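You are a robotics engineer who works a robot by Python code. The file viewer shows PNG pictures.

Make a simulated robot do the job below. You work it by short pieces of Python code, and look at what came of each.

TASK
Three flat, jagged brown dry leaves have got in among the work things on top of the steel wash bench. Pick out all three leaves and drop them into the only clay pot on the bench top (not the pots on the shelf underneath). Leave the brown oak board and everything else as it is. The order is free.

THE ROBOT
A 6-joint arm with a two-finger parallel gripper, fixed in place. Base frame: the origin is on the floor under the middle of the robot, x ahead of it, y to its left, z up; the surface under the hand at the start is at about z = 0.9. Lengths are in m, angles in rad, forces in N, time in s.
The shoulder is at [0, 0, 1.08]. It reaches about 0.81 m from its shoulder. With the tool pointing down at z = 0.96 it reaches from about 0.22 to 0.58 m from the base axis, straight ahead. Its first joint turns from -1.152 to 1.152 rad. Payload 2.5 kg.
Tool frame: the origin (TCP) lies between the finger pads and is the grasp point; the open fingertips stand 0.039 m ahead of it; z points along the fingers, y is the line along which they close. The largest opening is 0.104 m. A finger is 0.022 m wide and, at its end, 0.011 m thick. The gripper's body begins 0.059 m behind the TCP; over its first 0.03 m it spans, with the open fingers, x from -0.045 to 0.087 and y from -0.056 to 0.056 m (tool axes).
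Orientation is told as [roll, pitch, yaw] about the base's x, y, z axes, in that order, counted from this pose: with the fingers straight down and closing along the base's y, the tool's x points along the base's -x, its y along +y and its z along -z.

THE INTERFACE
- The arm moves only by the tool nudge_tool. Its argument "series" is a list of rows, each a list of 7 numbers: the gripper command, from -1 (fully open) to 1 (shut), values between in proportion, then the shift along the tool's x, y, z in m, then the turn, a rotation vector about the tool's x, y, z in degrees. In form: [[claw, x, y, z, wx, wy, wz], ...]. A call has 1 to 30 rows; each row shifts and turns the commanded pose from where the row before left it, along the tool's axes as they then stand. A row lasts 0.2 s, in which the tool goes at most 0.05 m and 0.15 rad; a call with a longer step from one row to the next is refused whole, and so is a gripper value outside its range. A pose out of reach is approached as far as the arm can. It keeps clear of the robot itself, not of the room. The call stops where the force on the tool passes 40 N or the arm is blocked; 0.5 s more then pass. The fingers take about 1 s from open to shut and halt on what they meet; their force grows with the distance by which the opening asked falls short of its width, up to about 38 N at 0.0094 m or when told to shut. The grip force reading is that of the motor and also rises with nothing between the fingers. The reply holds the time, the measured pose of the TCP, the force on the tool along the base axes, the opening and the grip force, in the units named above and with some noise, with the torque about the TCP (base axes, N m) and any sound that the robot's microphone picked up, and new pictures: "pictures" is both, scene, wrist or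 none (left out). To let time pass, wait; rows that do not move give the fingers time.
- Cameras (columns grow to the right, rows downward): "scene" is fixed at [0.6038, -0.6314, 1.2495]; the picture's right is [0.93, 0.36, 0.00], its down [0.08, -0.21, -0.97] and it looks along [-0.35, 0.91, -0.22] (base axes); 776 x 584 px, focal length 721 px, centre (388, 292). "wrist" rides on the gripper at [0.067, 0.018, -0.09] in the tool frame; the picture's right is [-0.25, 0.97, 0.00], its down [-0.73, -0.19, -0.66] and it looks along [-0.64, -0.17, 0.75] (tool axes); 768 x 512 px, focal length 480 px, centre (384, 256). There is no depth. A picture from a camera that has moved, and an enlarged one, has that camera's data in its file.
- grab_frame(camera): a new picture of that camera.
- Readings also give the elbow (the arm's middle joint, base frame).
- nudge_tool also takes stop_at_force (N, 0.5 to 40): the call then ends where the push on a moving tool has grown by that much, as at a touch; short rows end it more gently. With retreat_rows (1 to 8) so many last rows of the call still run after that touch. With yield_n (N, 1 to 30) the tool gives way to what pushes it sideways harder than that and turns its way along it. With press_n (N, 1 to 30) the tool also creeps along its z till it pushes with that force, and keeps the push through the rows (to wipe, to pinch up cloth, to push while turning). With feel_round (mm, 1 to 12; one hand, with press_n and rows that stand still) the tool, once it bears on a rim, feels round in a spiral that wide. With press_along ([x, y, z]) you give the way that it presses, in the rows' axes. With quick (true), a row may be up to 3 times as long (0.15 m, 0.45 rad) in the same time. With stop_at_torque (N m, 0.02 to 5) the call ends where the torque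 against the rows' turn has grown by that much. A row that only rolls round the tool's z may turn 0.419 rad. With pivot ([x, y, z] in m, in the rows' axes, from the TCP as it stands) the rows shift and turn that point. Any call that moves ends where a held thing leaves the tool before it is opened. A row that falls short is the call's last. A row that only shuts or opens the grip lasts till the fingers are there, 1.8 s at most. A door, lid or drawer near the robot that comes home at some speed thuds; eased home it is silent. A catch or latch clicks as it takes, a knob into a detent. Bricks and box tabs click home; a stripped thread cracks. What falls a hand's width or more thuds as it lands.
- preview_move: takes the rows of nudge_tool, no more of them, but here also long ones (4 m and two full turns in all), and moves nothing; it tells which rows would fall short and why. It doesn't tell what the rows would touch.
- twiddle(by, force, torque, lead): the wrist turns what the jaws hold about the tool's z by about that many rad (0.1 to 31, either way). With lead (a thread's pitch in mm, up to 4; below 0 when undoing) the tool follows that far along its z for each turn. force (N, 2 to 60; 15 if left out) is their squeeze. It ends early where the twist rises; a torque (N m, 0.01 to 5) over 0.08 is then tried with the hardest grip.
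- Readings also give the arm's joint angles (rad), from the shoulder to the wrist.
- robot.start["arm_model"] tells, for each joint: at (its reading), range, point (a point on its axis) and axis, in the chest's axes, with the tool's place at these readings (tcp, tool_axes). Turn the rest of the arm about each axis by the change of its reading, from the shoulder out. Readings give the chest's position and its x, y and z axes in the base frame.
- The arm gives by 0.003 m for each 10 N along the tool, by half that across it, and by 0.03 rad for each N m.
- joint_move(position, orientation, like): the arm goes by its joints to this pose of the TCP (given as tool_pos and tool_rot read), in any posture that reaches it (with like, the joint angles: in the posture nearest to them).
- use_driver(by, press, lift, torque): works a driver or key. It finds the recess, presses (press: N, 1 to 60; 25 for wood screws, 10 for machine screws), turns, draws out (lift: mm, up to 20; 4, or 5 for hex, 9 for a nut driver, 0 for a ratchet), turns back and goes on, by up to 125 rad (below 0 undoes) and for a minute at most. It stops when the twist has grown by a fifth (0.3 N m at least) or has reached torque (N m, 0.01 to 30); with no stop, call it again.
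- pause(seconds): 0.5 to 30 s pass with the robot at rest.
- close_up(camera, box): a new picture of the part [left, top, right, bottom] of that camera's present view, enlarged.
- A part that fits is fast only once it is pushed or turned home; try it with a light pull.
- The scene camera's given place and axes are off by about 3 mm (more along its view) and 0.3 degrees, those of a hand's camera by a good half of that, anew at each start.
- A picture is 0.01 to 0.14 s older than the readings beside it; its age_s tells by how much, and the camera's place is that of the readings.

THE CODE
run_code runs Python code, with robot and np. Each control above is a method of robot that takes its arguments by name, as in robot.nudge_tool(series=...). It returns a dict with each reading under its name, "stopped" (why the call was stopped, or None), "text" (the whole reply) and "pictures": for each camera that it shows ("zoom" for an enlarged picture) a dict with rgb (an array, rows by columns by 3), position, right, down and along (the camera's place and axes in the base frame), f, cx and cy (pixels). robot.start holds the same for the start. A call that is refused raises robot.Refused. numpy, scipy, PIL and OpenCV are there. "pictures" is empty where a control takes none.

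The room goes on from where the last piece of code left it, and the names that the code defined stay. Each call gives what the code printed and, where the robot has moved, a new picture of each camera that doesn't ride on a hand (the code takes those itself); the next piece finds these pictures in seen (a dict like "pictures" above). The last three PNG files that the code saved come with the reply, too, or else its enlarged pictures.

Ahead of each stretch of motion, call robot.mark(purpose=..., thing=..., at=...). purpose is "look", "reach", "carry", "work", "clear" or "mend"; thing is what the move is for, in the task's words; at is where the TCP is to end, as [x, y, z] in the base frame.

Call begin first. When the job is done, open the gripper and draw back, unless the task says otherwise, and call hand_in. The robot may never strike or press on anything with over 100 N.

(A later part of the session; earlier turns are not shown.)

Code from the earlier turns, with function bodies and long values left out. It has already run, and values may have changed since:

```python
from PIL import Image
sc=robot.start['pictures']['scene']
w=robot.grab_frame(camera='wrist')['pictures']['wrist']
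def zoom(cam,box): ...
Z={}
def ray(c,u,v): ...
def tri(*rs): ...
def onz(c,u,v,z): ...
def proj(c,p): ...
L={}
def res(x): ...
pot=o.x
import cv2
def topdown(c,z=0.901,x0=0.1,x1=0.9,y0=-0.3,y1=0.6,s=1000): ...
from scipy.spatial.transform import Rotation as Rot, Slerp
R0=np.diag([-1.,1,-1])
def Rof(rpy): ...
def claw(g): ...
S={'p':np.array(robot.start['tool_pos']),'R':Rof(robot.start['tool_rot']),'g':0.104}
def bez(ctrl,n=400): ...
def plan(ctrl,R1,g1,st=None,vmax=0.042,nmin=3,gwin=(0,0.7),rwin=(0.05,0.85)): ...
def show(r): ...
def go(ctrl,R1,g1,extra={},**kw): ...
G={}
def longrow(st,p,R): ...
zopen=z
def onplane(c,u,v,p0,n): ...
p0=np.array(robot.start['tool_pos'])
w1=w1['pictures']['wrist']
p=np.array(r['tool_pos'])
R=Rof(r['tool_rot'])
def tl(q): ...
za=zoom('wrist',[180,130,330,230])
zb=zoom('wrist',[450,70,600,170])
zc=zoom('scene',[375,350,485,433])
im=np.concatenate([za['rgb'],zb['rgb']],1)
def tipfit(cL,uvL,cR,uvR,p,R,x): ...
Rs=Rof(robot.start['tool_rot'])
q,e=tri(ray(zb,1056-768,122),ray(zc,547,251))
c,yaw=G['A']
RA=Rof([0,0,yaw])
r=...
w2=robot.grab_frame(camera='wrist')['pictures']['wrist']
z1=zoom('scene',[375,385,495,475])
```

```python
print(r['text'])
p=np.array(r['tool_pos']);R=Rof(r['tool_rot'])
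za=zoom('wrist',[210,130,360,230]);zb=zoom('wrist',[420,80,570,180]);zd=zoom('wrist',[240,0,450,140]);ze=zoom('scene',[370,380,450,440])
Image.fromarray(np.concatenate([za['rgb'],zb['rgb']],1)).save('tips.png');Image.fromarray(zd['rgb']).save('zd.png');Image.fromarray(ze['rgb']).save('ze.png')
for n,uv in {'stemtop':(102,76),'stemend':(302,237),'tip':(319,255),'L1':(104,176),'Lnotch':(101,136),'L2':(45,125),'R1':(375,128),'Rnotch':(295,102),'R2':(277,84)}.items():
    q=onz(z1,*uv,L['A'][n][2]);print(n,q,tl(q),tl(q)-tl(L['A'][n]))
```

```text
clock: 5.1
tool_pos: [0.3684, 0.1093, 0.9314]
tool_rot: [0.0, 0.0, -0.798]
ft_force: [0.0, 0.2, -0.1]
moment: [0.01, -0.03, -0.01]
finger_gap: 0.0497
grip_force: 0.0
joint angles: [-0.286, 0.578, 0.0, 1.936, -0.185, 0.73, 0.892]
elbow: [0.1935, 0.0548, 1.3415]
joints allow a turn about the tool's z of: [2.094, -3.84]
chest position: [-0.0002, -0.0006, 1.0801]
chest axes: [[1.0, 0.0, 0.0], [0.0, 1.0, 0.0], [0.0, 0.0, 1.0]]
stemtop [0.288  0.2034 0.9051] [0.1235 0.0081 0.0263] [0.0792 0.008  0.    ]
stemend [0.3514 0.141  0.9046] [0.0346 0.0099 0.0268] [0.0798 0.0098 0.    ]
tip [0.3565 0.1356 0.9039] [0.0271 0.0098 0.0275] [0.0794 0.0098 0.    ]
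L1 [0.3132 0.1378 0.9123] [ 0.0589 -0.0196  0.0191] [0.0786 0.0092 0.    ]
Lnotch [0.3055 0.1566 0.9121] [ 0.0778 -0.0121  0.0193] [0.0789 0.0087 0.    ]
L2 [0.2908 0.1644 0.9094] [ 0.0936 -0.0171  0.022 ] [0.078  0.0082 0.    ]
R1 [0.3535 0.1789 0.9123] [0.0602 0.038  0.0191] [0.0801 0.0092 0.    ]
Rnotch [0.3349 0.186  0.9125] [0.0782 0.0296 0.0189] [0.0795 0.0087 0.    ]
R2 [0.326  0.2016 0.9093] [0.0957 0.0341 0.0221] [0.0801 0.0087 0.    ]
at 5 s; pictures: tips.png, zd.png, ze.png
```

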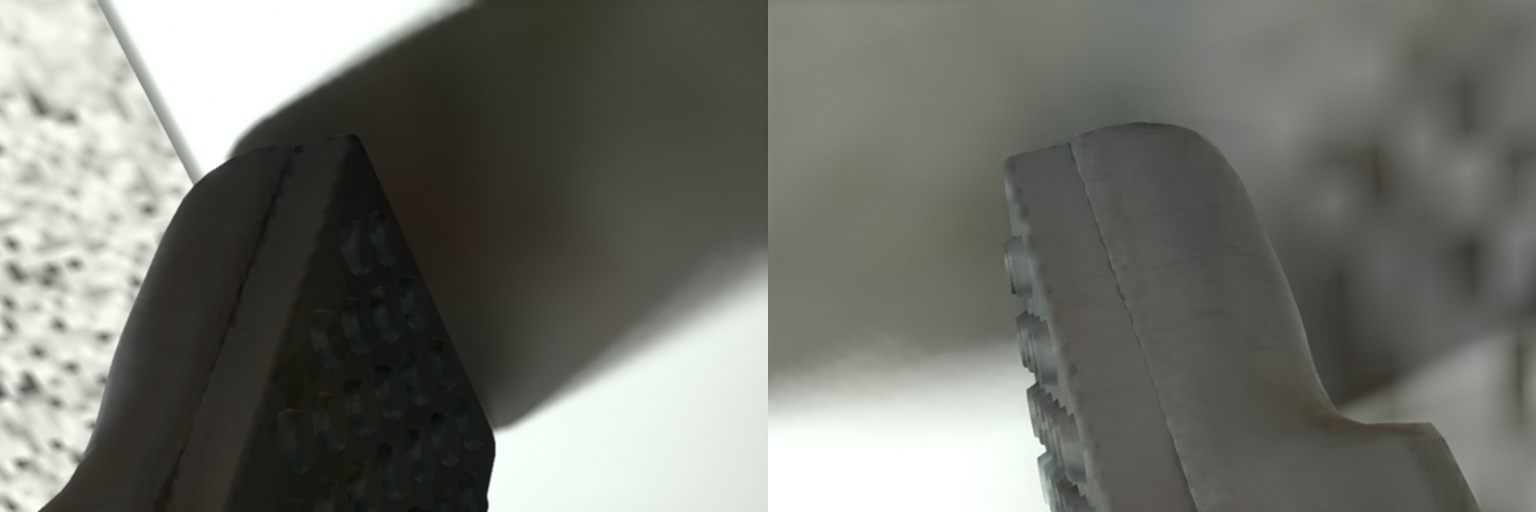

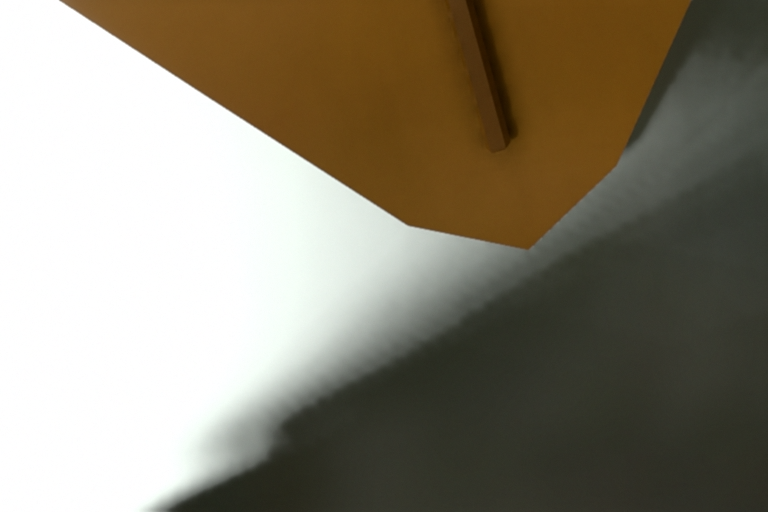

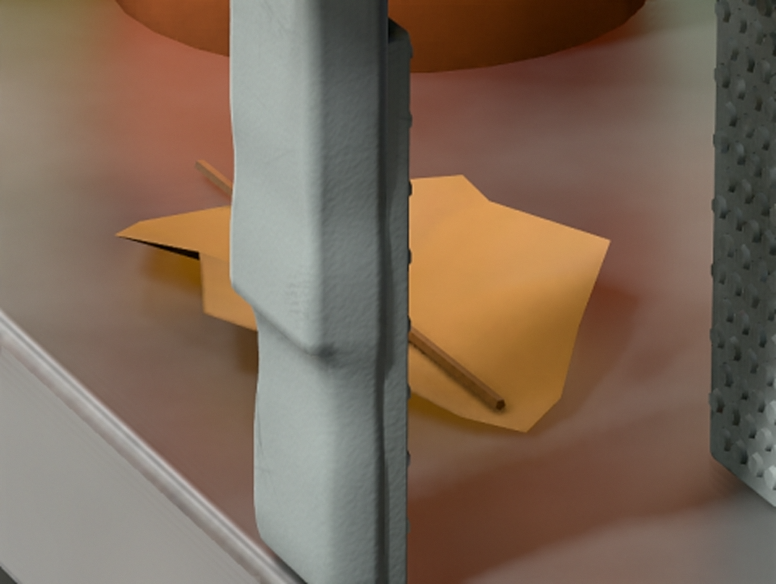

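```python
print('50',tipfit(za,(357,132),zb,(1003-768,157),p,R,0.011))
q,e=tri(ray(za,497,435),ray(z1,239,363));print(tl(q),e,q)
q,e=tri(ray(zb,1003-768,157),ray(z1,441,273));print(tl(q),e,q)
q,e=tri(ray(zd,528,249),ray(ze,528,432));print('tip',tl(q),e,q)
q,e=tri(ray(zd,499,149),ray(ze,501,404));print('stemend',tl(q),e,q)
zg=zoom('scene',[330,270,550,450]);Image.fromarray(zg['rgb']).save('zg.png')
Image.fromarray(cv2.resize(sc['rgb'][0:130,230:400],None,fx=5,fy=5,interpolation=cv2.INTER_CUBIC)).save('g0.png')
```

```text
50 (array([ 0.011 , -0.0287,  0.0315]), array([0.011 , 0.0236, 0.0313]), np.float64(0.05231883684564048))
[-0.0084 -0.0253  0.0276] 0.0019418252807374165 [0.3561 0.0856 0.9038]
[0.0117 0.0251 0.028 ] 0.0018462874848831489 [0.3782 0.1352 0.9034]
tip [0.0275 0.0079 0.0276] 0.0019957358257702146 [0.3549 0.1345 0.9038]
stemend [0.0343 0.0077 0.0265] 0.0018576684356267244 [0.3499 0.1393 0.9049]
at 5 s; pictures: zg.png, g0.png
```

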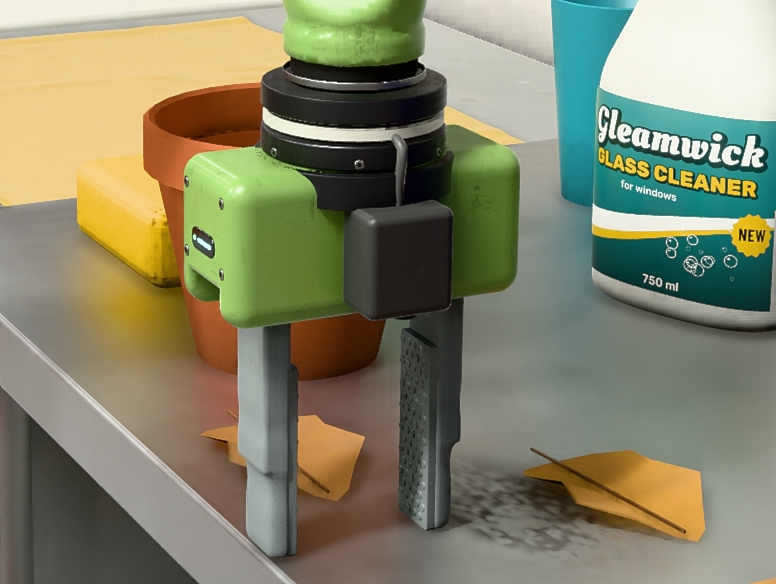

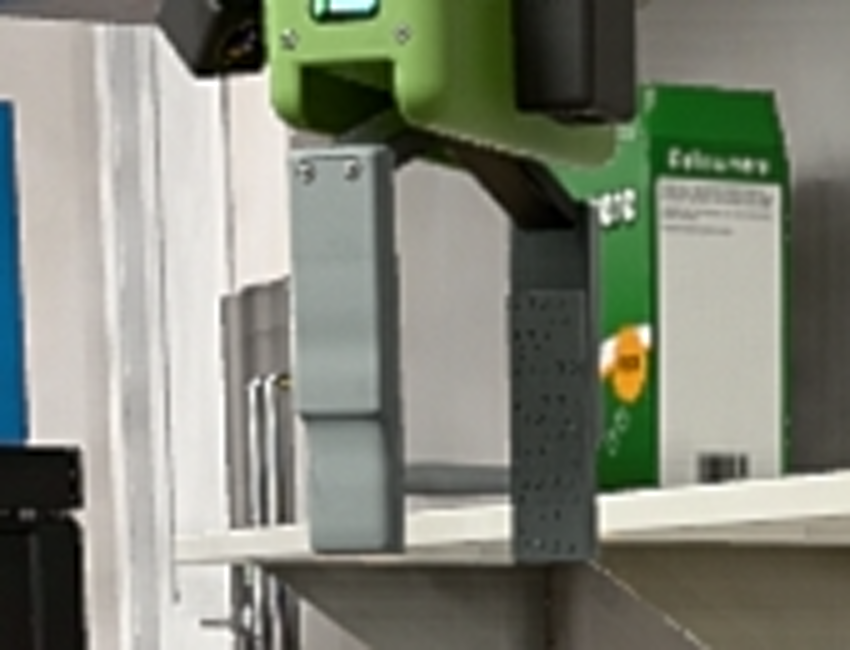

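```python
def camtool(c,p,R): return dict(position=R.T@(c['position']-p),right=R.T@c['right'],down=R.T@c['down'],along=R.T@c['along'])
print(camtool(w,p0,Rs));print(camtool(w2,p,R));print(camtool(za,p,R))
print(w1['position'],w2['position'],za['position'],zb['position'],zd['position'])
CT=camtool(w,p0,Rs)
def fixed(c): return {**c,**CT}
I=np.eye(3);O=np.zeros(3)
def full(box,u,v): return (box[0]+u*(box[2]-box[0])/768,box[1]+v*(box[3]-box[1])/512)
W=fixed(w)
print(tipfit(W,(150+302/6,140+118/6),W,(520+(984-720)/6,55+90/6),O,I,0.011))
print(tipfit(W,full([180,130,330,230],334,140),W,full([450,70,600,170],1056-768,122),O,I,0.011))
print(tipfit(W,full([210,130,360,230],357,132),W,full([420,80,570,180],1003-768,157),O,I,0.011))
print(za['f'],za['cx'],za['cy'],(384-210)*768/150,(256-130)*5.12)
```

```text
{'position': array([ 0.0678,  0.018 , -0.0892]), 'right': array([-0.2535,  0.9674, -0.002 ]), 'down': array([-0.7287, -0.1922, -0.6572]), 'along': array([-0.6362, -0.1651,  0.7536])}
{'position': array([ 0.0683,  0.0165, -0.0885]), 'right': array([-0.2542,  0.9671, -0.0005]), 'down': array([-0.7306, -0.1923, -0.6552]), 'along': array([-0.6338, -0.1662,  0.7555])}
{'position': array([ 0.0683,  0.0165, -0.0885]), 'right': array([-0.2542,  0.9671, -0.0005]), 'down': array([-0.7306, -0.1923, -0.6552]), 'along': array([-0.6338, -0.1662,  0.7555])}
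[0.3335 0.1698 1.074 ] [0.3325 0.1697 1.0199] [0.3325 0.1697 1.0199] [0.3325 0.1697 1.0199] [0.3325 0.1697 1.0199]
(array([ 0.011 , -0.0537,  0.0389]), array([0.011 , 0.0524, 0.0383]), np.float64(0.1060906779205857))
(array([ 0.011 , -0.0377,  0.033 ]), array([0.011 , 0.0362, 0.0326]), np.float64(0.07389290382028044))
(array([ 0.011 , -0.0263,  0.0288]), array([0.011 , 0.0252, 0.0287]), np.float64(0.051506478630419565))
2459.7 890.9 645.1 890.88 645.12
at 5 s; pictures: none, as the robot has not moved
```

```python
def tipz(g): return 0.039-0.182*(0.104-g)
for uv in[(180,72),(240,70),(141,15)]:
    print([Rs.T@(onplane(zopen,*uv,p0+[0,y,0],np.array([0,1.,0]))-p0) for y in(0.0,0.018,0.036)])
off=np.array([-0.0015,-0.0013,0])
LA={n:onz(z1,*uv,L['A'][n][2])+off for n,uv in {'stemtop':(102,76),'stemend':(302,237),'tip':(319,255),'L1':(104,176),'Lnotch':(101,136),'L2':(45,125),'R1':(375,128),'Rnotch':(295,102),'R2':(277,84)}.items()}
def grasp(l,lean,g,clear=0.0015):
    ax=l['stemend']-l['stemtop'];ax[2]=0;ax/=np.linalg.norm(ax);yaw=np.arctan2(ax[1],ax[0])
    Rg=Rot.from_rotvec([0,0,yaw]).as_matrix()@Rot.from_rotvec([0,np.radians(lean),0]).as_matrix()@R0
    c=(l['L1']+l['R1'])/2-0.002*ax
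    zt=0.900+clear+0.011*abs(np.sin(np.radians(lean)))
    tip=np.array([c[0],c[1],0.911])+Rg[:,2]*(0.911-zt)/-Rg[2,2]
    return tip-Rg[:,2]*tipz(g),Rg
def box(x,y,z): return np.array([[a,b,c] for a in np.linspace(*x,7) for b in np.linspace(*y,9) for c in np.linspace(*z,5)])
hand=np.r_[box((-0.025,0.025),(-0.06,0.06),(-0.12,-0.059)),box((0.025,0.09),(-0.006,0.042),(-0.12,-0.073)),box((-0.046,-0.02),(-0.02,0.02),(-0.11,-0.065))]
def potclear(p,R):
    q=p+hand@R.T;dr=np.maximum(np.linalg.norm(q[:,:2]-pot[:2],axis=1)-0.064,0);dz=np.maximum(q[:,2]-1.008,0);return np.hypot(dr,dz).min()
for lean in(0,8,12,15,20):
    pg,Rg=grasp(LA,lean,0.056);print(lean,pg,Rg[:,2],round(potclear(pg,Rg),4))
pg,Rg=grasp(LA,14,0.072)
rows,st,ps=plan([S['p']+[0,0,0.04],pg-Rg[:,2]*0.04,pg],Rg,0.072,nmin=8,gwin=(0.12,0.45),rwin=(0.1,0.7));print(ps);print(robot.preview_move(series=rows)['text'])
```

```text
[array([ 0.0715, -0.0001, -0.0802]), array([ 0.0818,  0.0179, -0.0831]), array([ 0.0921,  0.0359, -0.086 ])]
[array([ 0.0525, -0.0001, -0.0797]), array([ 0.0624,  0.0179, -0.0826]), array([ 0.0723,  0.0359, -0.0856])]
[array([ 0.0833, -0.0001, -0.0958]), array([ 0.0939,  0.0179, -0.099 ]), array([ 0.1044,  0.0359, -0.1023])]
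0 [0.3304 0.1585 0.9318] [ 0.  0. -1.] 0.0
8 [0.3326 0.1563 0.933 ] [-0.0992  0.0976 -0.9903] 0.0083
12 [0.3338 0.1551 0.9334] [-0.1482  0.1458 -0.9781] 0.0137
15 [0.3348 0.1542 0.9336] [-0.1845  0.1815 -0.9659] 0.019
20 [0.3363 0.1527 0.9337] [-0.2438  0.2399 -0.9397] 0.0268
[[0.3685 0.1093 0.9337]
 [0.3675 0.1107 0.9432]
 [0.3627 0.1175 0.9567]
 [0.3542 0.1293 0.963 ]
 [0.345  0.1417 0.9595]
 [0.3381 0.1505 0.9482]
 [0.3356 0.1534 0.9394]
 [0.3349 0.154  0.9364]]
every row is in reach
at 5 s; pictures: scene
```

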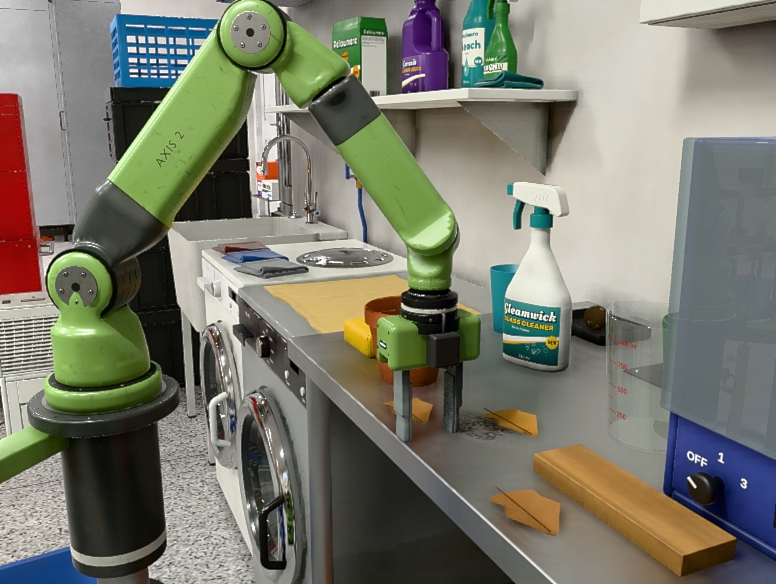

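```python
robot.mark(purpose='mend',thing='first dry leaf',at=[float(x) for x in pg])
r=go([S['p']+[0,0,0.04],pg-Rg[:,2]*0.04,pg],Rg,0.072,nmin=8,gwin=(0.12,0.45),rwin=(0.1,0.7))
def look(box):
    global wl,zl
    wl=robot.grab_frame(camera='wrist')['pictures']['wrist'];Image.fromarray(wl['rgb']).save('w1.png')
    zl=zoom('scene',box);Image.fromarray(zl['rgb']).save('z1.png')
look([350,360,470,450])
```

```text
{'clock': 7.1, 'stopped': None, 'tool_pos': [0.3352, 0.1548, 0.9357], 'tool_rot': [-0.002, 0.244, -0.78], 'ft_force': [0.2, -0.8, 1.2], 'finger_gap': 0.0716, 'grip_force': 0.1, 'joint angles': [-0.311, 0.593, 0.0, 1.911, 0.07, 0.906, 0.616]} []
cmd [0.3349 0.154  0.9364]
at 7 s; pictures: scene, w1.png, z1.png
```

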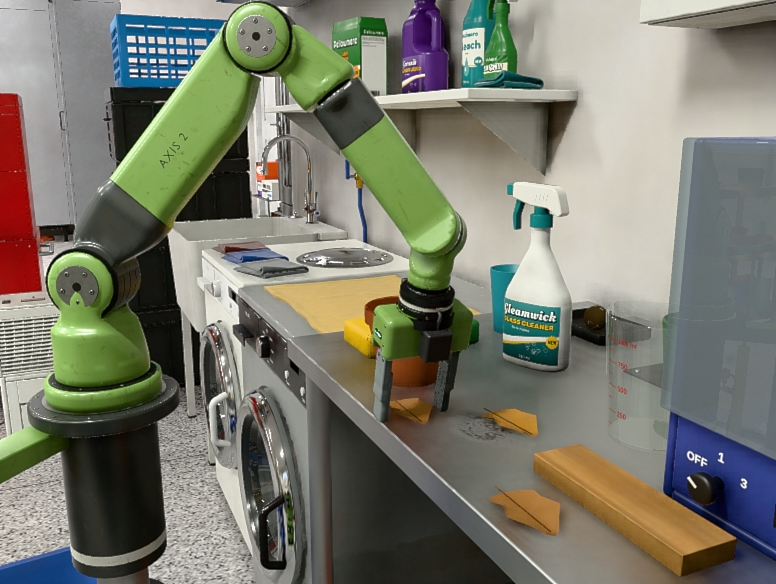

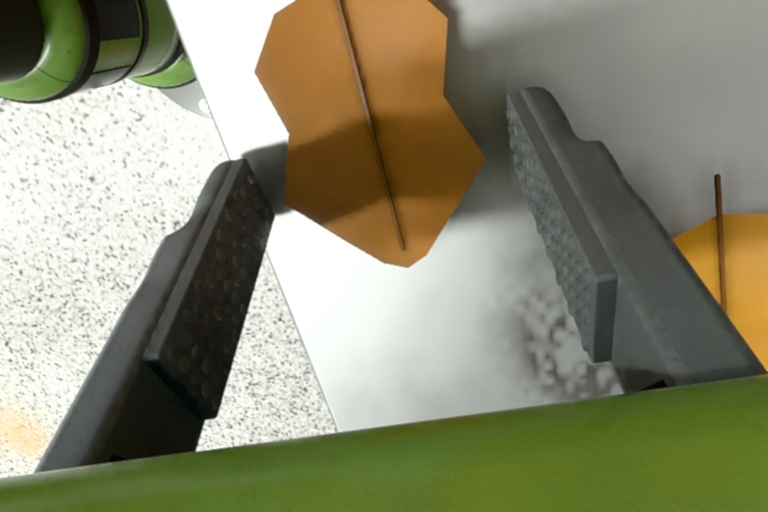

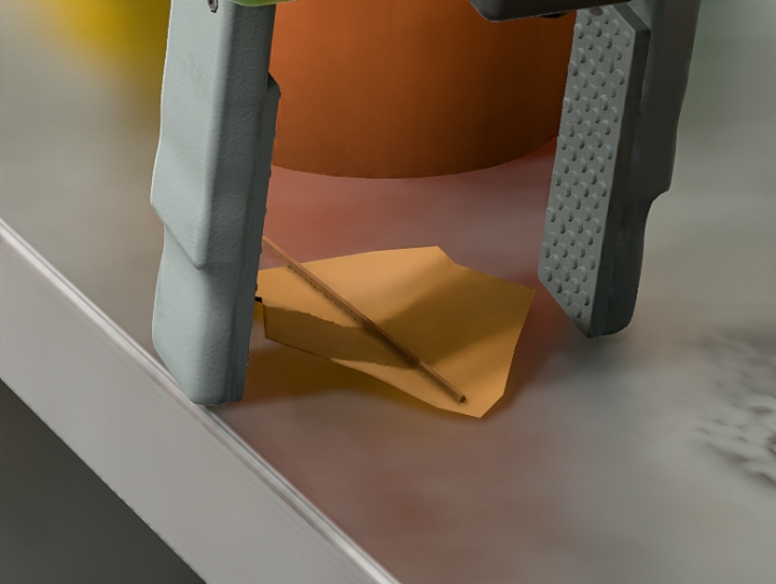

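```python
def close(g=0.0545,sink=0.002):
    gs=np.linspace(S['g'],g,4)[1:]
    rows=[[claw(x),0,0,dz,0,0,0] for x,dz in zip(gs,[0,sink/2,sink/2])]+[[claw(g),0,0,0,0,0,0]]
    r=robot.nudge_tool(series=rows);S['p']=S['p']+S['R'][:,2]*sink;S['g']=g;show(r);return r
robot.mark(purpose='reach',thing='first dry leaf',at=[float(x) for x in pg+Rg[:,2]*0.002])
r=close()
look([350,360,470,450])
```

```text
{'clock': 8.2, 'stopped': None, 'tool_pos': [0.3361, 0.1542, 0.934], 'tool_rot': [-0.002, 0.244, -0.78], 'ft_force': [-0.3, -0.2, 0.2], 'finger_gap': 0.0543, 'grip_force': 0.0, 'joint angles': [-0.311, 0.595, 0.0, 1.913, 0.072, 0.902, 0.616]} []
at 8 s; pictures: scene, w1.png, z1.png
```

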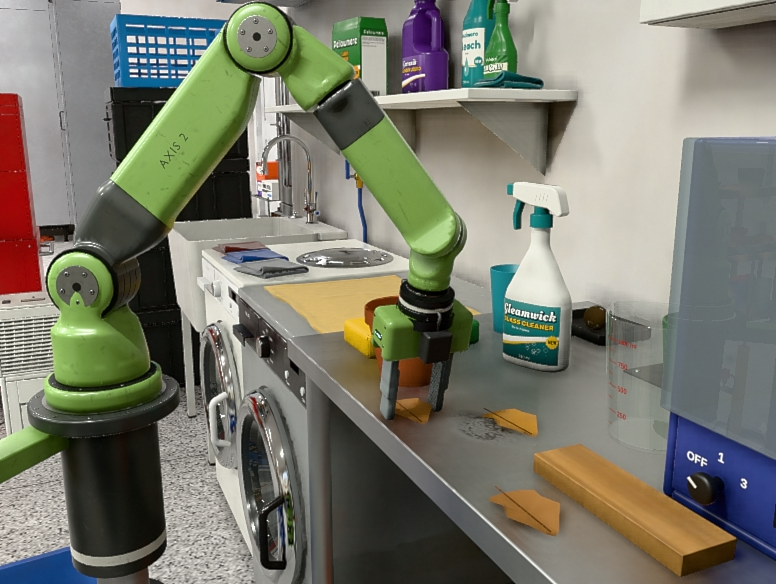

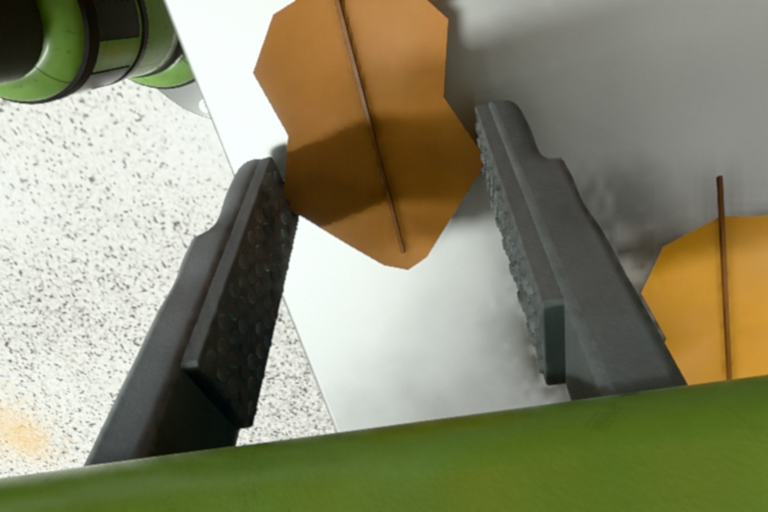

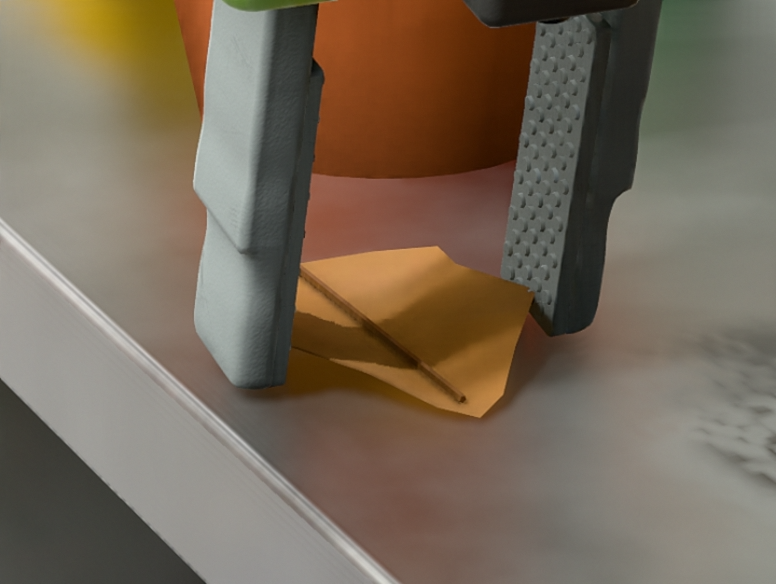

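```python
r=close(0.0445,0.0018)
look([350,360,470,450])
```

```text
{'clock': 9.4, 'stopped': None, 'tool_pos': [0.3336, 0.1537, 0.9336], 'tool_rot': [-0.002, 0.244, -0.782], 'ft_force': [0.6, -0.1, 2.1], 'finger_gap': 0.0458, 'grip_force': 4.2, 'joint angles': [-0.312, 0.597, 0.0, 1.915, 0.077, 0.897, 0.616]} []
at 9 s; pictures: scene, w1.png, z1.png
```

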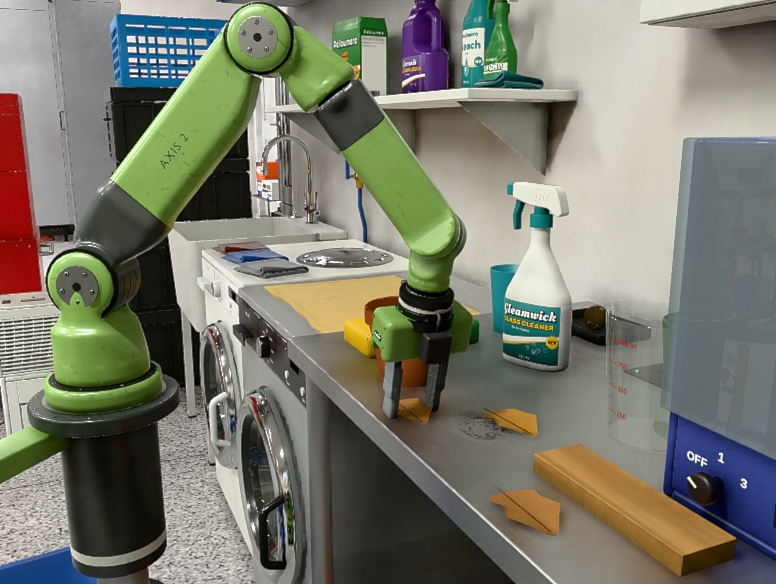

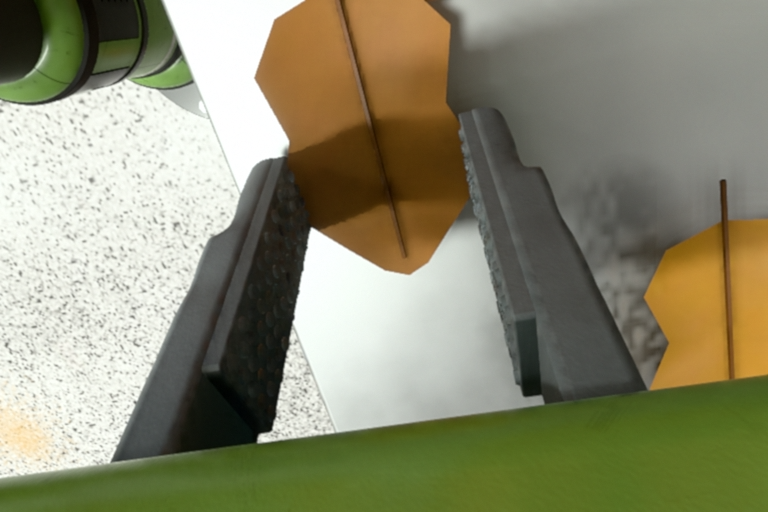

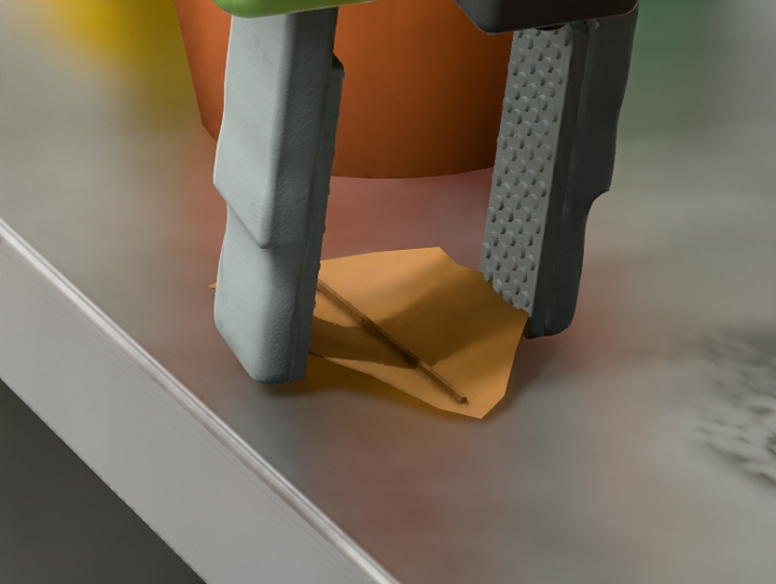

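```python
def rimclear(q):
    rr=np.linalg.norm(q[:,:2]-pot[:2],axis=1);dr=np.maximum(np.maximum(rr-0.064,0.056-rr),0);dz=np.maximum(q[:,2]-1.008,0);return np.hypot(dr,dz).min()
def carry_plan(l,R1,zleaf=0.999,top=1.125):
    pts=(np.array(list(l.values()))-[0,0,0.002]-S['p'])@S['R']
    cen=((l['stemtop']+l['tip'])/2-[0,0,0.002]-S['p'])@S['R']
    pe=np.array([pot[0],pot[1],zleaf])-R1@cen
    a=S['p']
    ctrl=[[a[0],a[1],top-0.04],[a[0],a[1],top],[pe[0],pe[1],top-0.02],[pe[0],pe[1],top-0.04],pe]
    rows,st,ps=plan(ctrl,R1,S['g'],vmax=0.036)
    return ctrl,pe,[round(rimclear(q+pts@R1.T),3) for q in ps],[round(potclear(q,R1),3) for q in ps],ps,rows
ctrl,pe,c1,c2,ps,rows=carry_plan(LA,S['R'])
print(ps,c1,c2);t=robot.preview_move(series=rows)['text'];print(t)
if min(c1[:-3])>0.015 and min(c2)>0.012 and 'every row' in t:
    robot.mark(purpose='carry',thing='first dry leaf',at=[float(x) for x in pe])
    r=go(ctrl,S['R'],S['g'],vmax=0.036)
    look([335,250,485,363])
```

```text
[[0.3343 0.1547 0.9397]
 [0.3343 0.1547 0.9607]
 [0.334  0.1556 0.9958]
 [0.333  0.1588 1.0307]
 [0.3299 0.1682 1.0643]
 [0.3229 0.1902 1.09  ]
 [0.3126 0.2224 1.0973]
 [0.3025 0.2537 1.0863]
 [0.2971 0.2707 1.0572]
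 [0.2966 0.2722 1.0362]
 [0.2966 0.2722 1.0292]] [np.float64(0.02), np.float64(0.02), np.float64(0.019), np.float64(0.016), np.float64(0.027), np.float64(0.053), np.float64(0.064), np.float64(0.048), np.float64(0.019), np.float64(0.008), np.float64(0.008)] [np.float64(0.023), np.float64(0.043), np.float64(0.074), np.float64(0.1), np.float64(0.127), np.float64(0.146), np.float64(0.146), np.float64(0.13), np.float64(0.1), np.float64(0.079), np.float64(0.072)]
every row is in reach
{'clock': 12.1, 'stopped': None, 'tool_pos': [0.2976, 0.2719, 1.0285], 'tool_rot': [-0.004, 0.244, -0.782], 'ft_force': [0.4, -1.0, -0.6], 'finger_gap': 0.0458, 'grip_force': 4.3, 'joint angles': [-0.616, 0.464, 0.0, 1.716, -0.049, 1.206, 0.911]} []
cmd [0.2966 0.2722 1.0292]
at 12 s; pictures: scene, w1.png, z1.png
```

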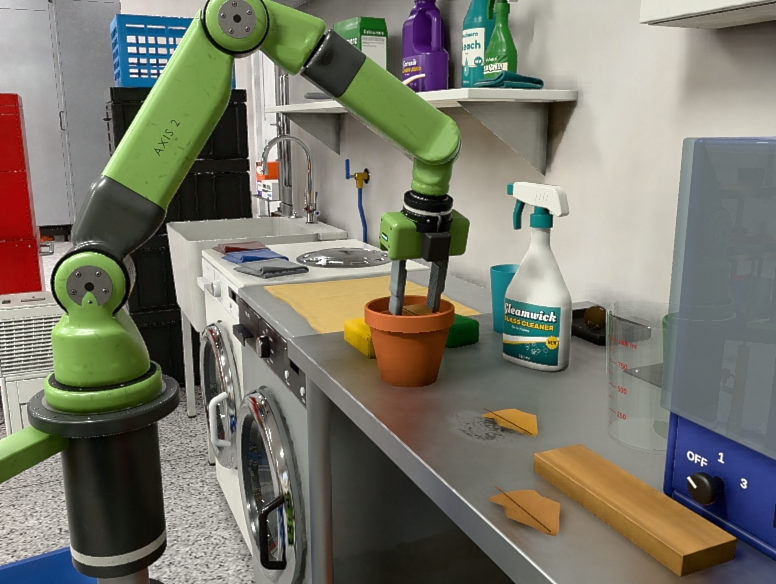

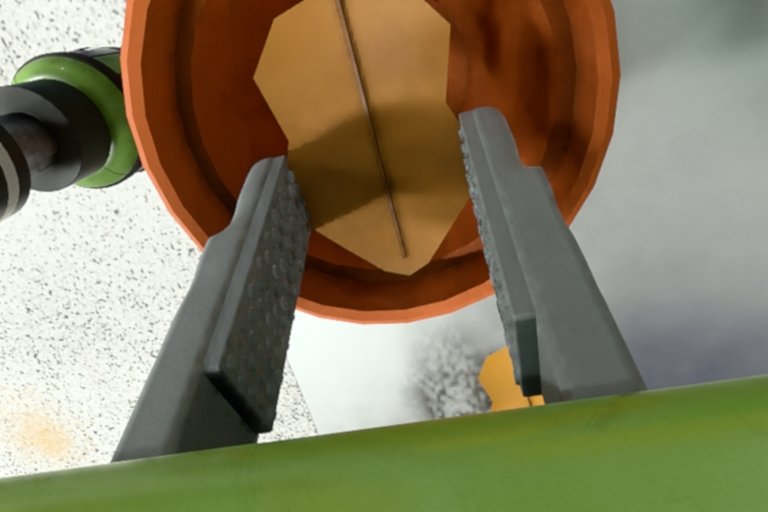

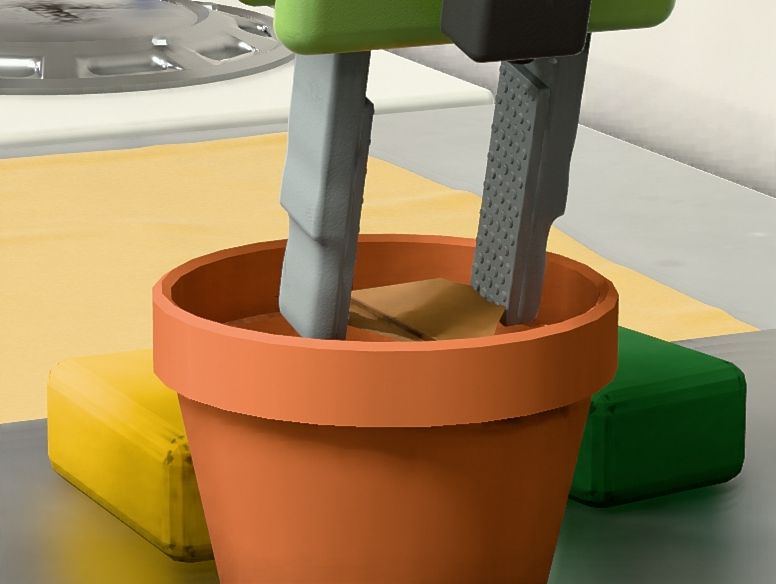

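```python
def release(g=0.061):
    r=robot.nudge_tool(series=[[claw(g),0,0,0,0,0,0]]);S['g']=g;show(r);return r
robot.mark(purpose='clear',thing='first dry leaf',at=[float(x) for x in S['p']])
r=release();print(r['text'])
look([335,250,485,363])
```

```text
{'clock': 12.9, 'stopped': None, 'tool_pos': [0.2976, 0.2719, 1.0285], 'tool_rot': [-0.004, 0.244, -0.782], 'ft_force': [-0.1, 0.1, 0.1], 'finger_gap': 0.0608, 'grip_force': 0.1, 'joint angles': [-0.616, 0.464, 0.0, 1.716, -0.049, 1.204, 0.911]} []
clock: 12.9
tool_pos: [0.2976, 0.2719, 1.0285]
tool_rot: [-0.004, 0.244, -0.782]
ft_force: [-0.1, 0.1, 0.1]
mean force: [0.14, 0.25, -0.04]
moment: [0.0, 0.01, -0.01]
finger_gap: 0.0608
grip_force: 0.1
joint angles: [-0.616, 0.464, 0.0, 1.716, -0.049, 1.204, 0.911]
elbow: [0.1419, 0.0985, 1.3643]
joints allow a turn about the tool's z of: [2.094, -3.84]
chest position: [-0.0002, -0.0006, 1.0801]
chest axes: [[1.0, 0.0, 0.0], [0.0, 1.0, 0.0], [0.0, 0.0, 1.0]]
at 13 s; pictures: scene, w1.png, z1.png
```

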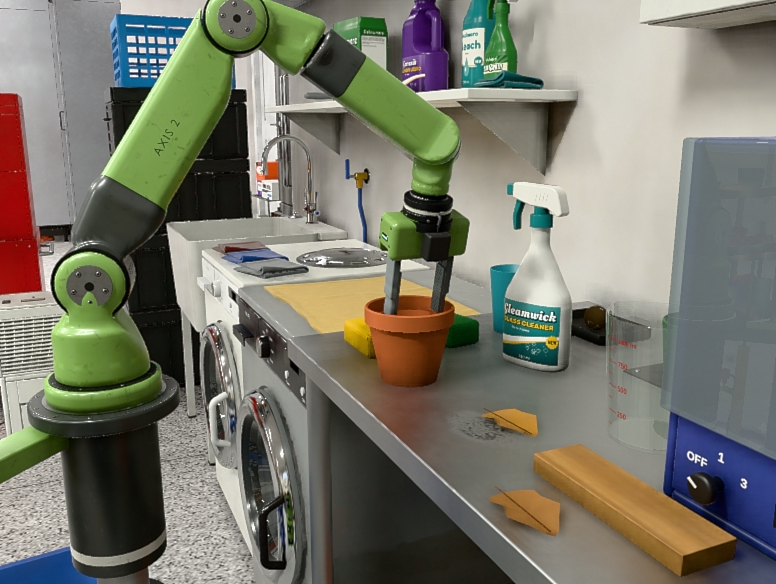

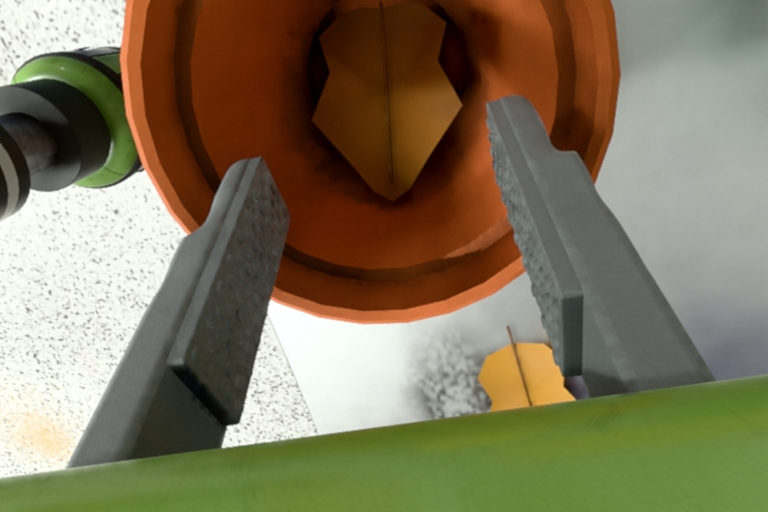

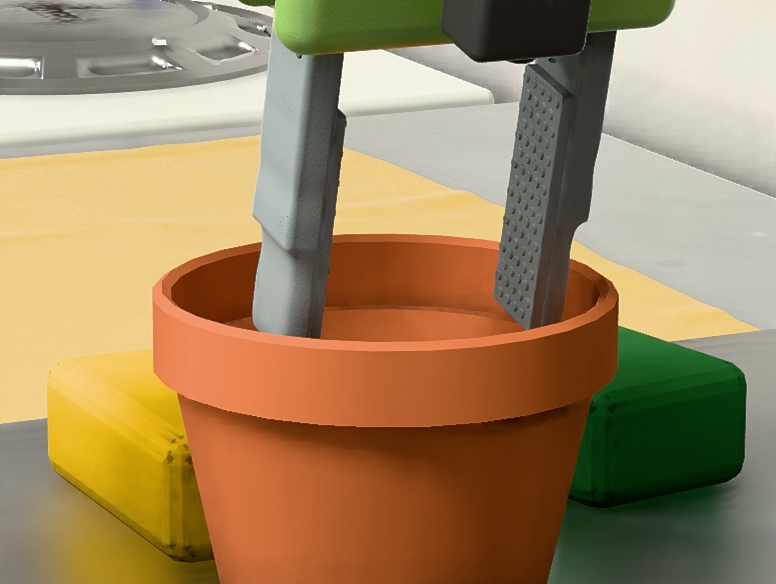

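```python
def fingers(g): return np.r_[box((-0.011,0.011),(g/2,g/2+0.012),(tipz(g)-0.04,tipz(g))),box((-0.011,0.011),(-g/2-0.012,-g/2),(tipz(g)-0.04,tipz(g)))]
def reach_plan(l,g=0.070,top=1.11):
    pg,Rg=grasp(l,0,g,clear=0.0025);a=S['p']
    ctrl=[[a[0],a[1],top-0.03],[a[0],a[1],top],[pg[0],pg[1],1.07],[pg[0],pg[1],1.0],pg]
    kw=dict(vmax=0.038,gwin=(0.25,0.6),rwin=(0.12,0.75))
    rows,st,ps=plan(ctrl,Rg,g,**kw)
    Rr=S['R'];cl=[]
    for row,q in zip(rows,ps):
        Rr=Rr@Rot.from_rotvec(np.radians(row[4:])).as_matrix();gg=0.052*(1-row[0])
        cl.append((round(float(rimclear(q+fingers(gg)@Rr.T)),3),round(float(potclear(q,Rr)),3)))
    t=robot.preview_move(series=rows)['text'];print(ps,cl,t)
    return ctrl,pg,Rg,kw,('every row' in t and min(c[0] for c in cl[1:])>0.012 and min(c[1] for c in cl)>0.015)
LB={n:q+[-0.0005,-0.0004,0] for n,q in L['B'].items()}
ctrl,pg,Rg,kw,ok=reach_plan(LB)
if ok:
    robot.mark(purpose='reach',thing='second dry leaf',at=[float(x) for x in pg-[0,0,0.004]])
    r=go(ctrl,Rg,0.070,**kw)
    look([450,370,570,460])
```

```text
[[0.2966 0.2722 1.0364]
 [0.2994 0.2704 1.0575]
 [0.3232 0.2549 1.0768]
 [0.3531 0.2354 1.0755]
 [0.3821 0.2166 1.0658]
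 [0.409  0.199  1.0498]
 [0.4326 0.1837 1.0276]
 [0.45   0.1723 0.9985]
 [0.4581 0.1671 0.964 ]
 [0.4591 0.1664 0.9425]
 [0.4591 0.1664 0.9353]] [(0.008, 0.08), (0.018, 0.101), (0.036, 0.123), (0.039, 0.129), (0.051, 0.125), (0.076, 0.121), (0.105, 0.1), (0.127, 0.079), (0.136, 0.064), (0.138, 0.059), (0.138, 0.059)] every row is in reach
{'clock': 15.6, 'stopped': None, 'tool_pos': [0.4604, 0.164, 0.9331], 'tool_rot': [0.002, 0.003, -0.688], 'ft_force': [-0.2, -0.5, 0.5], 'finger_gap': 0.0689, 'grip_force': 0.1, 'joint angles': [-0.342, 0.815, 0.0, 1.419, -0.283, 1.063, 0.742]} []
cmd [0.4591 0.1664 0.9353]
at 16 s; pictures: scene, w1.png, z1.png
```

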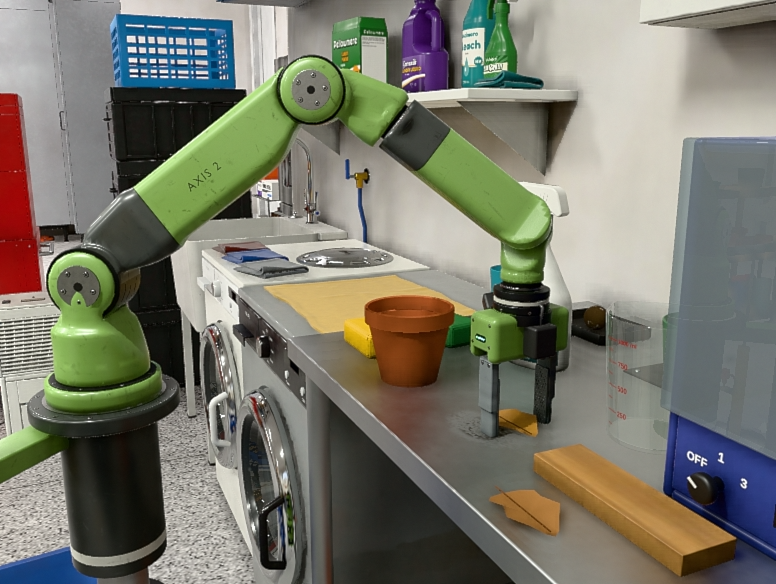

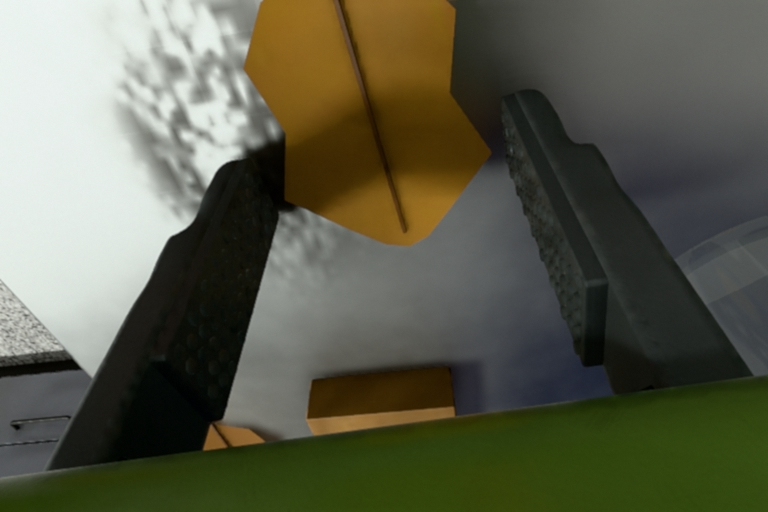

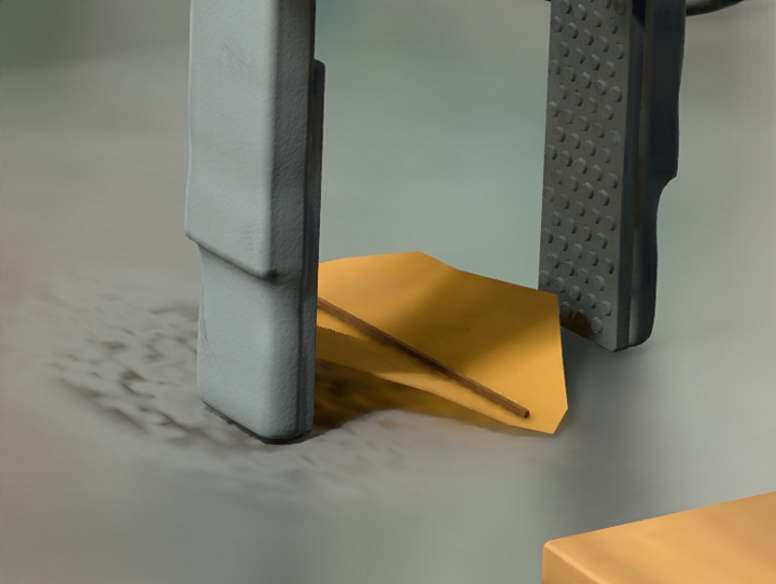

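```python
def sync(r): S['p']=np.array(r['tool_pos']);S['R']=Rof(r['tool_rot'])
sync(r)
r=close(0.044,0.003);sync(r)
if r['grip_force']>2.5 and r['finger_gap']>0.0445:
    ctrl,pe,c1,c2,ps,rows=carry_plan(LB,Rg,top=1.115)
    t=robot.preview_move(series=rows)['text'];print(ps,np.array(c1),np.array(c2),t)
    if min(c1[:-3])>0.015 and min(c2)>0.012 and 'every row' in t:
        robot.mark(purpose='carry',thing='second dry leaf',at=[float(x) for x in pe])
        r=go(ctrl,Rg,S['g'],vmax=0.036);sync(r)
        look([335,250,485,363])
else: look([450,370,570,460])
```

```text
{'clock': 16.8, 'stopped': None, 'tool_pos': [0.4595, 0.1649, 0.9319], 'tool_rot': [0.001, 0.001, -0.683], 'ft_force': [0.5, -0.3, 2.9], 'finger_gap': 0.046, 'grip_force': 4.0, 'joint angles': [-0.344, 0.817, 0.0, 1.419, -0.283, 1.059, 0.74]} []
[[0.4595 0.1649 0.9385]
 [0.4594 0.165  0.9581]
 [0.4583 0.1657 0.9909]
 [0.4539 0.1686 1.0232]
 [0.4427 0.1762 1.0528]
 [0.4223 0.1898 1.0742]
 [0.3966 0.207  1.085 ]
 [0.3696 0.2251 1.088 ]
 [0.3425 0.2433 1.0852]
 [0.3164 0.2607 1.0759]
 [0.2969 0.2738 1.0541]
 [0.2942 0.2757 1.0348]
 [0.2941 0.2757 1.0283]] [0.087 0.087 0.086 0.08  0.069 0.056 0.049 0.053 0.053 0.039 0.017 0.008
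 0.008] [0.06  0.064 0.081 0.103 0.124 0.14  0.145 0.14  0.136 0.127 0.105 0.086
 0.079] every row is in reach
{'clock': 19.9, 'stopped': None, 'tool_pos': [0.2925, 0.2758, 1.0264], 'tool_rot': [0.001, 0.001, -0.683], 'ft_force': [0.8, -0.6, -0.1], 'finger_gap': 0.046, 'grip_force': 4.8, 'joint angles': [-0.756, 0.438, 0.0, 1.738, -0.305, 1.129, 1.131]} []
cmd [0.2941 0.2757 1.0283]
at 20 s; pictures: scene, w1.png, z1.png
```

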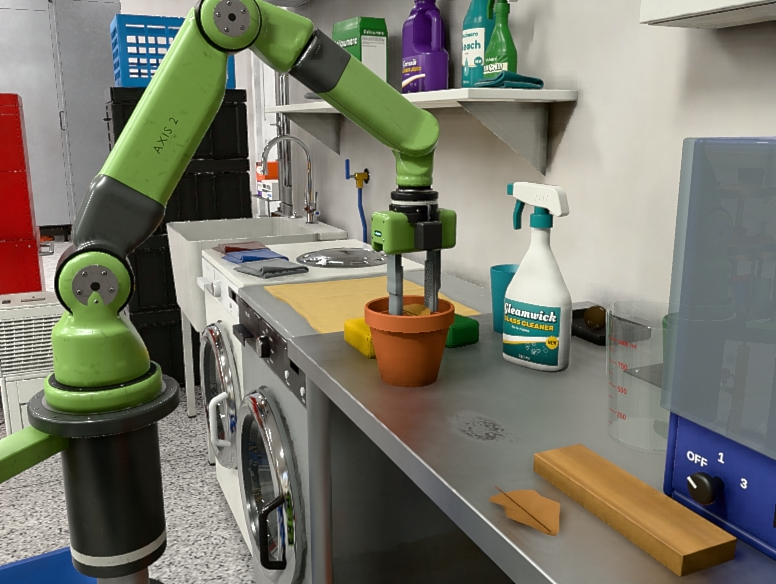

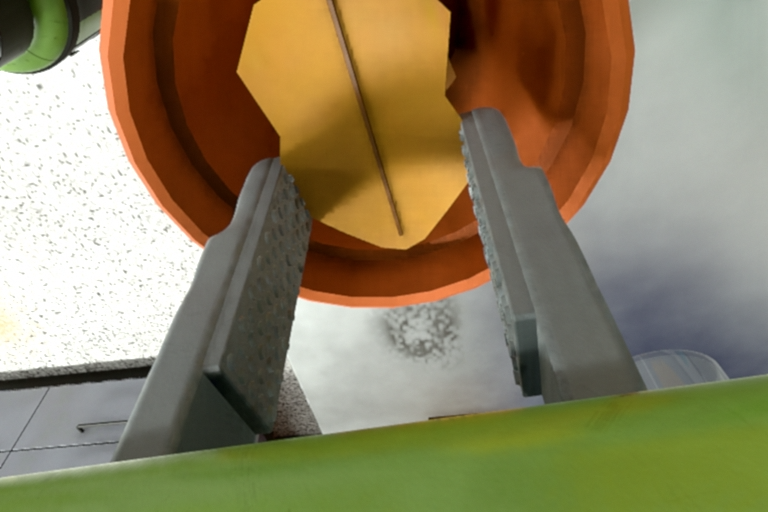

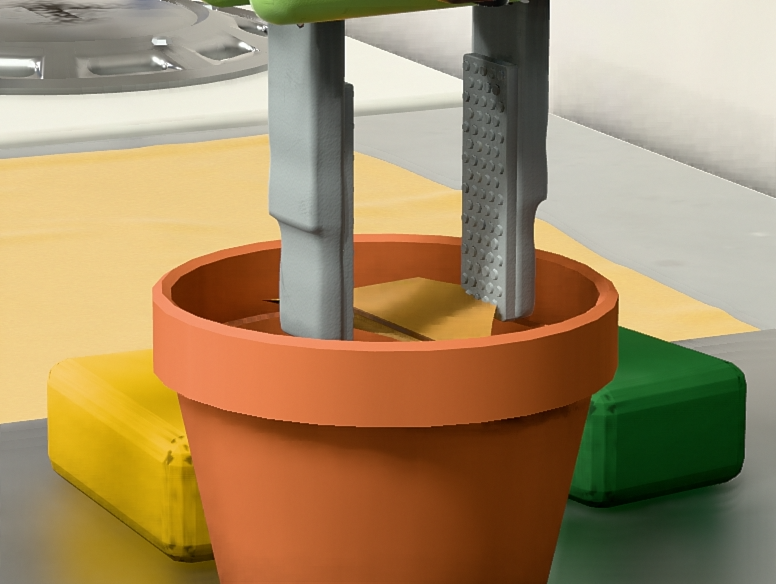

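```python
robot.mark(purpose='clear',thing='second dry leaf',at=[float(x) for x in S['p']])
r=release();sync(r)
wpot2=robot.grab_frame(camera='wrist')['pictures']['wrist'];Image.fromarray(wpot2['rgb']).save('wpot.png')
zc=zoom('scene',[476,472,576,547])
def leafmask(im):
    h=cv2.cvtColor(im,cv2.COLOR_RGB2HSV);return (h[...,1]>110)&(h[...,2]>160)
m0,m1=leafmask(Z['sC']['rgb']),leafmask(zc['rgb']);iou=(m0&m1).sum()/(m0|m1).sum();print('iou',iou)
LC={n:q+[-0.0003,-0.0003,0] for n,q in L['C'].items()}
ctrl,pg,Rg,kw,ok=reach_plan(LC,g=0.066,top=1.12)
if ok and iou>0.85:
    robot.mark(purpose='reach',thing='third dry leaf',at=[float(x) for x in pg-[0,0,0.003]])
    r=go(ctrl,Rg,0.066,**kw);sync(r)
    look([460,440,620,560])
```

```text
{'clock': 20.7, 'stopped': None, 'tool_pos': [0.2927, 0.2756, 1.0266], 'tool_rot': [0.001, 0.001, -0.683], 'ft_force': [-0.2, -0.3, 0.7], 'finger_gap': 0.0603, 'grip_force': 0.0, 'joint angles': [-0.756, 0.438, 0.0, 1.738, -0.305, 1.129, 1.131]} []
iou 0.9779481436816263
[[ 0.2927  0.2756  1.0337]
 [ 0.2946  0.273   1.0545]
 [ 0.3097  0.2518  1.0768]
 [ 0.3298  0.2237  1.0832]
 [ 0.3504  0.1949  1.0836]
 [ 0.3709  0.1662  1.0809]
 [ 0.3912  0.1378  1.0759]
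 [ 0.4114  0.1096  1.069 ]
 [ 0.4313  0.0817  1.0602]
 [ 0.4508  0.0544  1.0492]
 [ 0.4697  0.0279  1.0355]
 [ 0.4876  0.003   1.0179]
 [ 0.5028 -0.0183  0.9943]
 [ 0.5116 -0.0306  0.9627]
 [ 0.5128 -0.0323  0.9417]
 [ 0.5128 -0.0323  0.9346]] [(0.005, 0.085), (0.016, 0.105), (0.038, 0.128), (0.044, 0.134), (0.057, 0.136), (0.081, 0.143), (0.11, 0.143), (0.142, 0.147), (0.174, 0.156), (0.207, 0.171), (0.239, 0.189), (0.27, 0.208), (0.296, 0.225), (0.311, 0.234), (0.313, 0.234), (0.313, 0.234)] every row is in reach
{'clock': 24.3, 'stopped': None, 'tool_pos': [0.5152, -0.0301, 0.9376], 'tool_rot': [-0.005, -0.001, -0.777], 'ft_force': [0.8, 0.2, -0.2], 'finger_gap': 0.0658, 'grip_force': 0.1, 'joint angles': [0.058, 0.888, 0.0, 1.25, -0.33, 1.182, 0.398]} []
cmd [ 0.5128 -0.0323  0.9346]
at 24 s; pictures: scene, wpot.png, w1.png, z1.png
```

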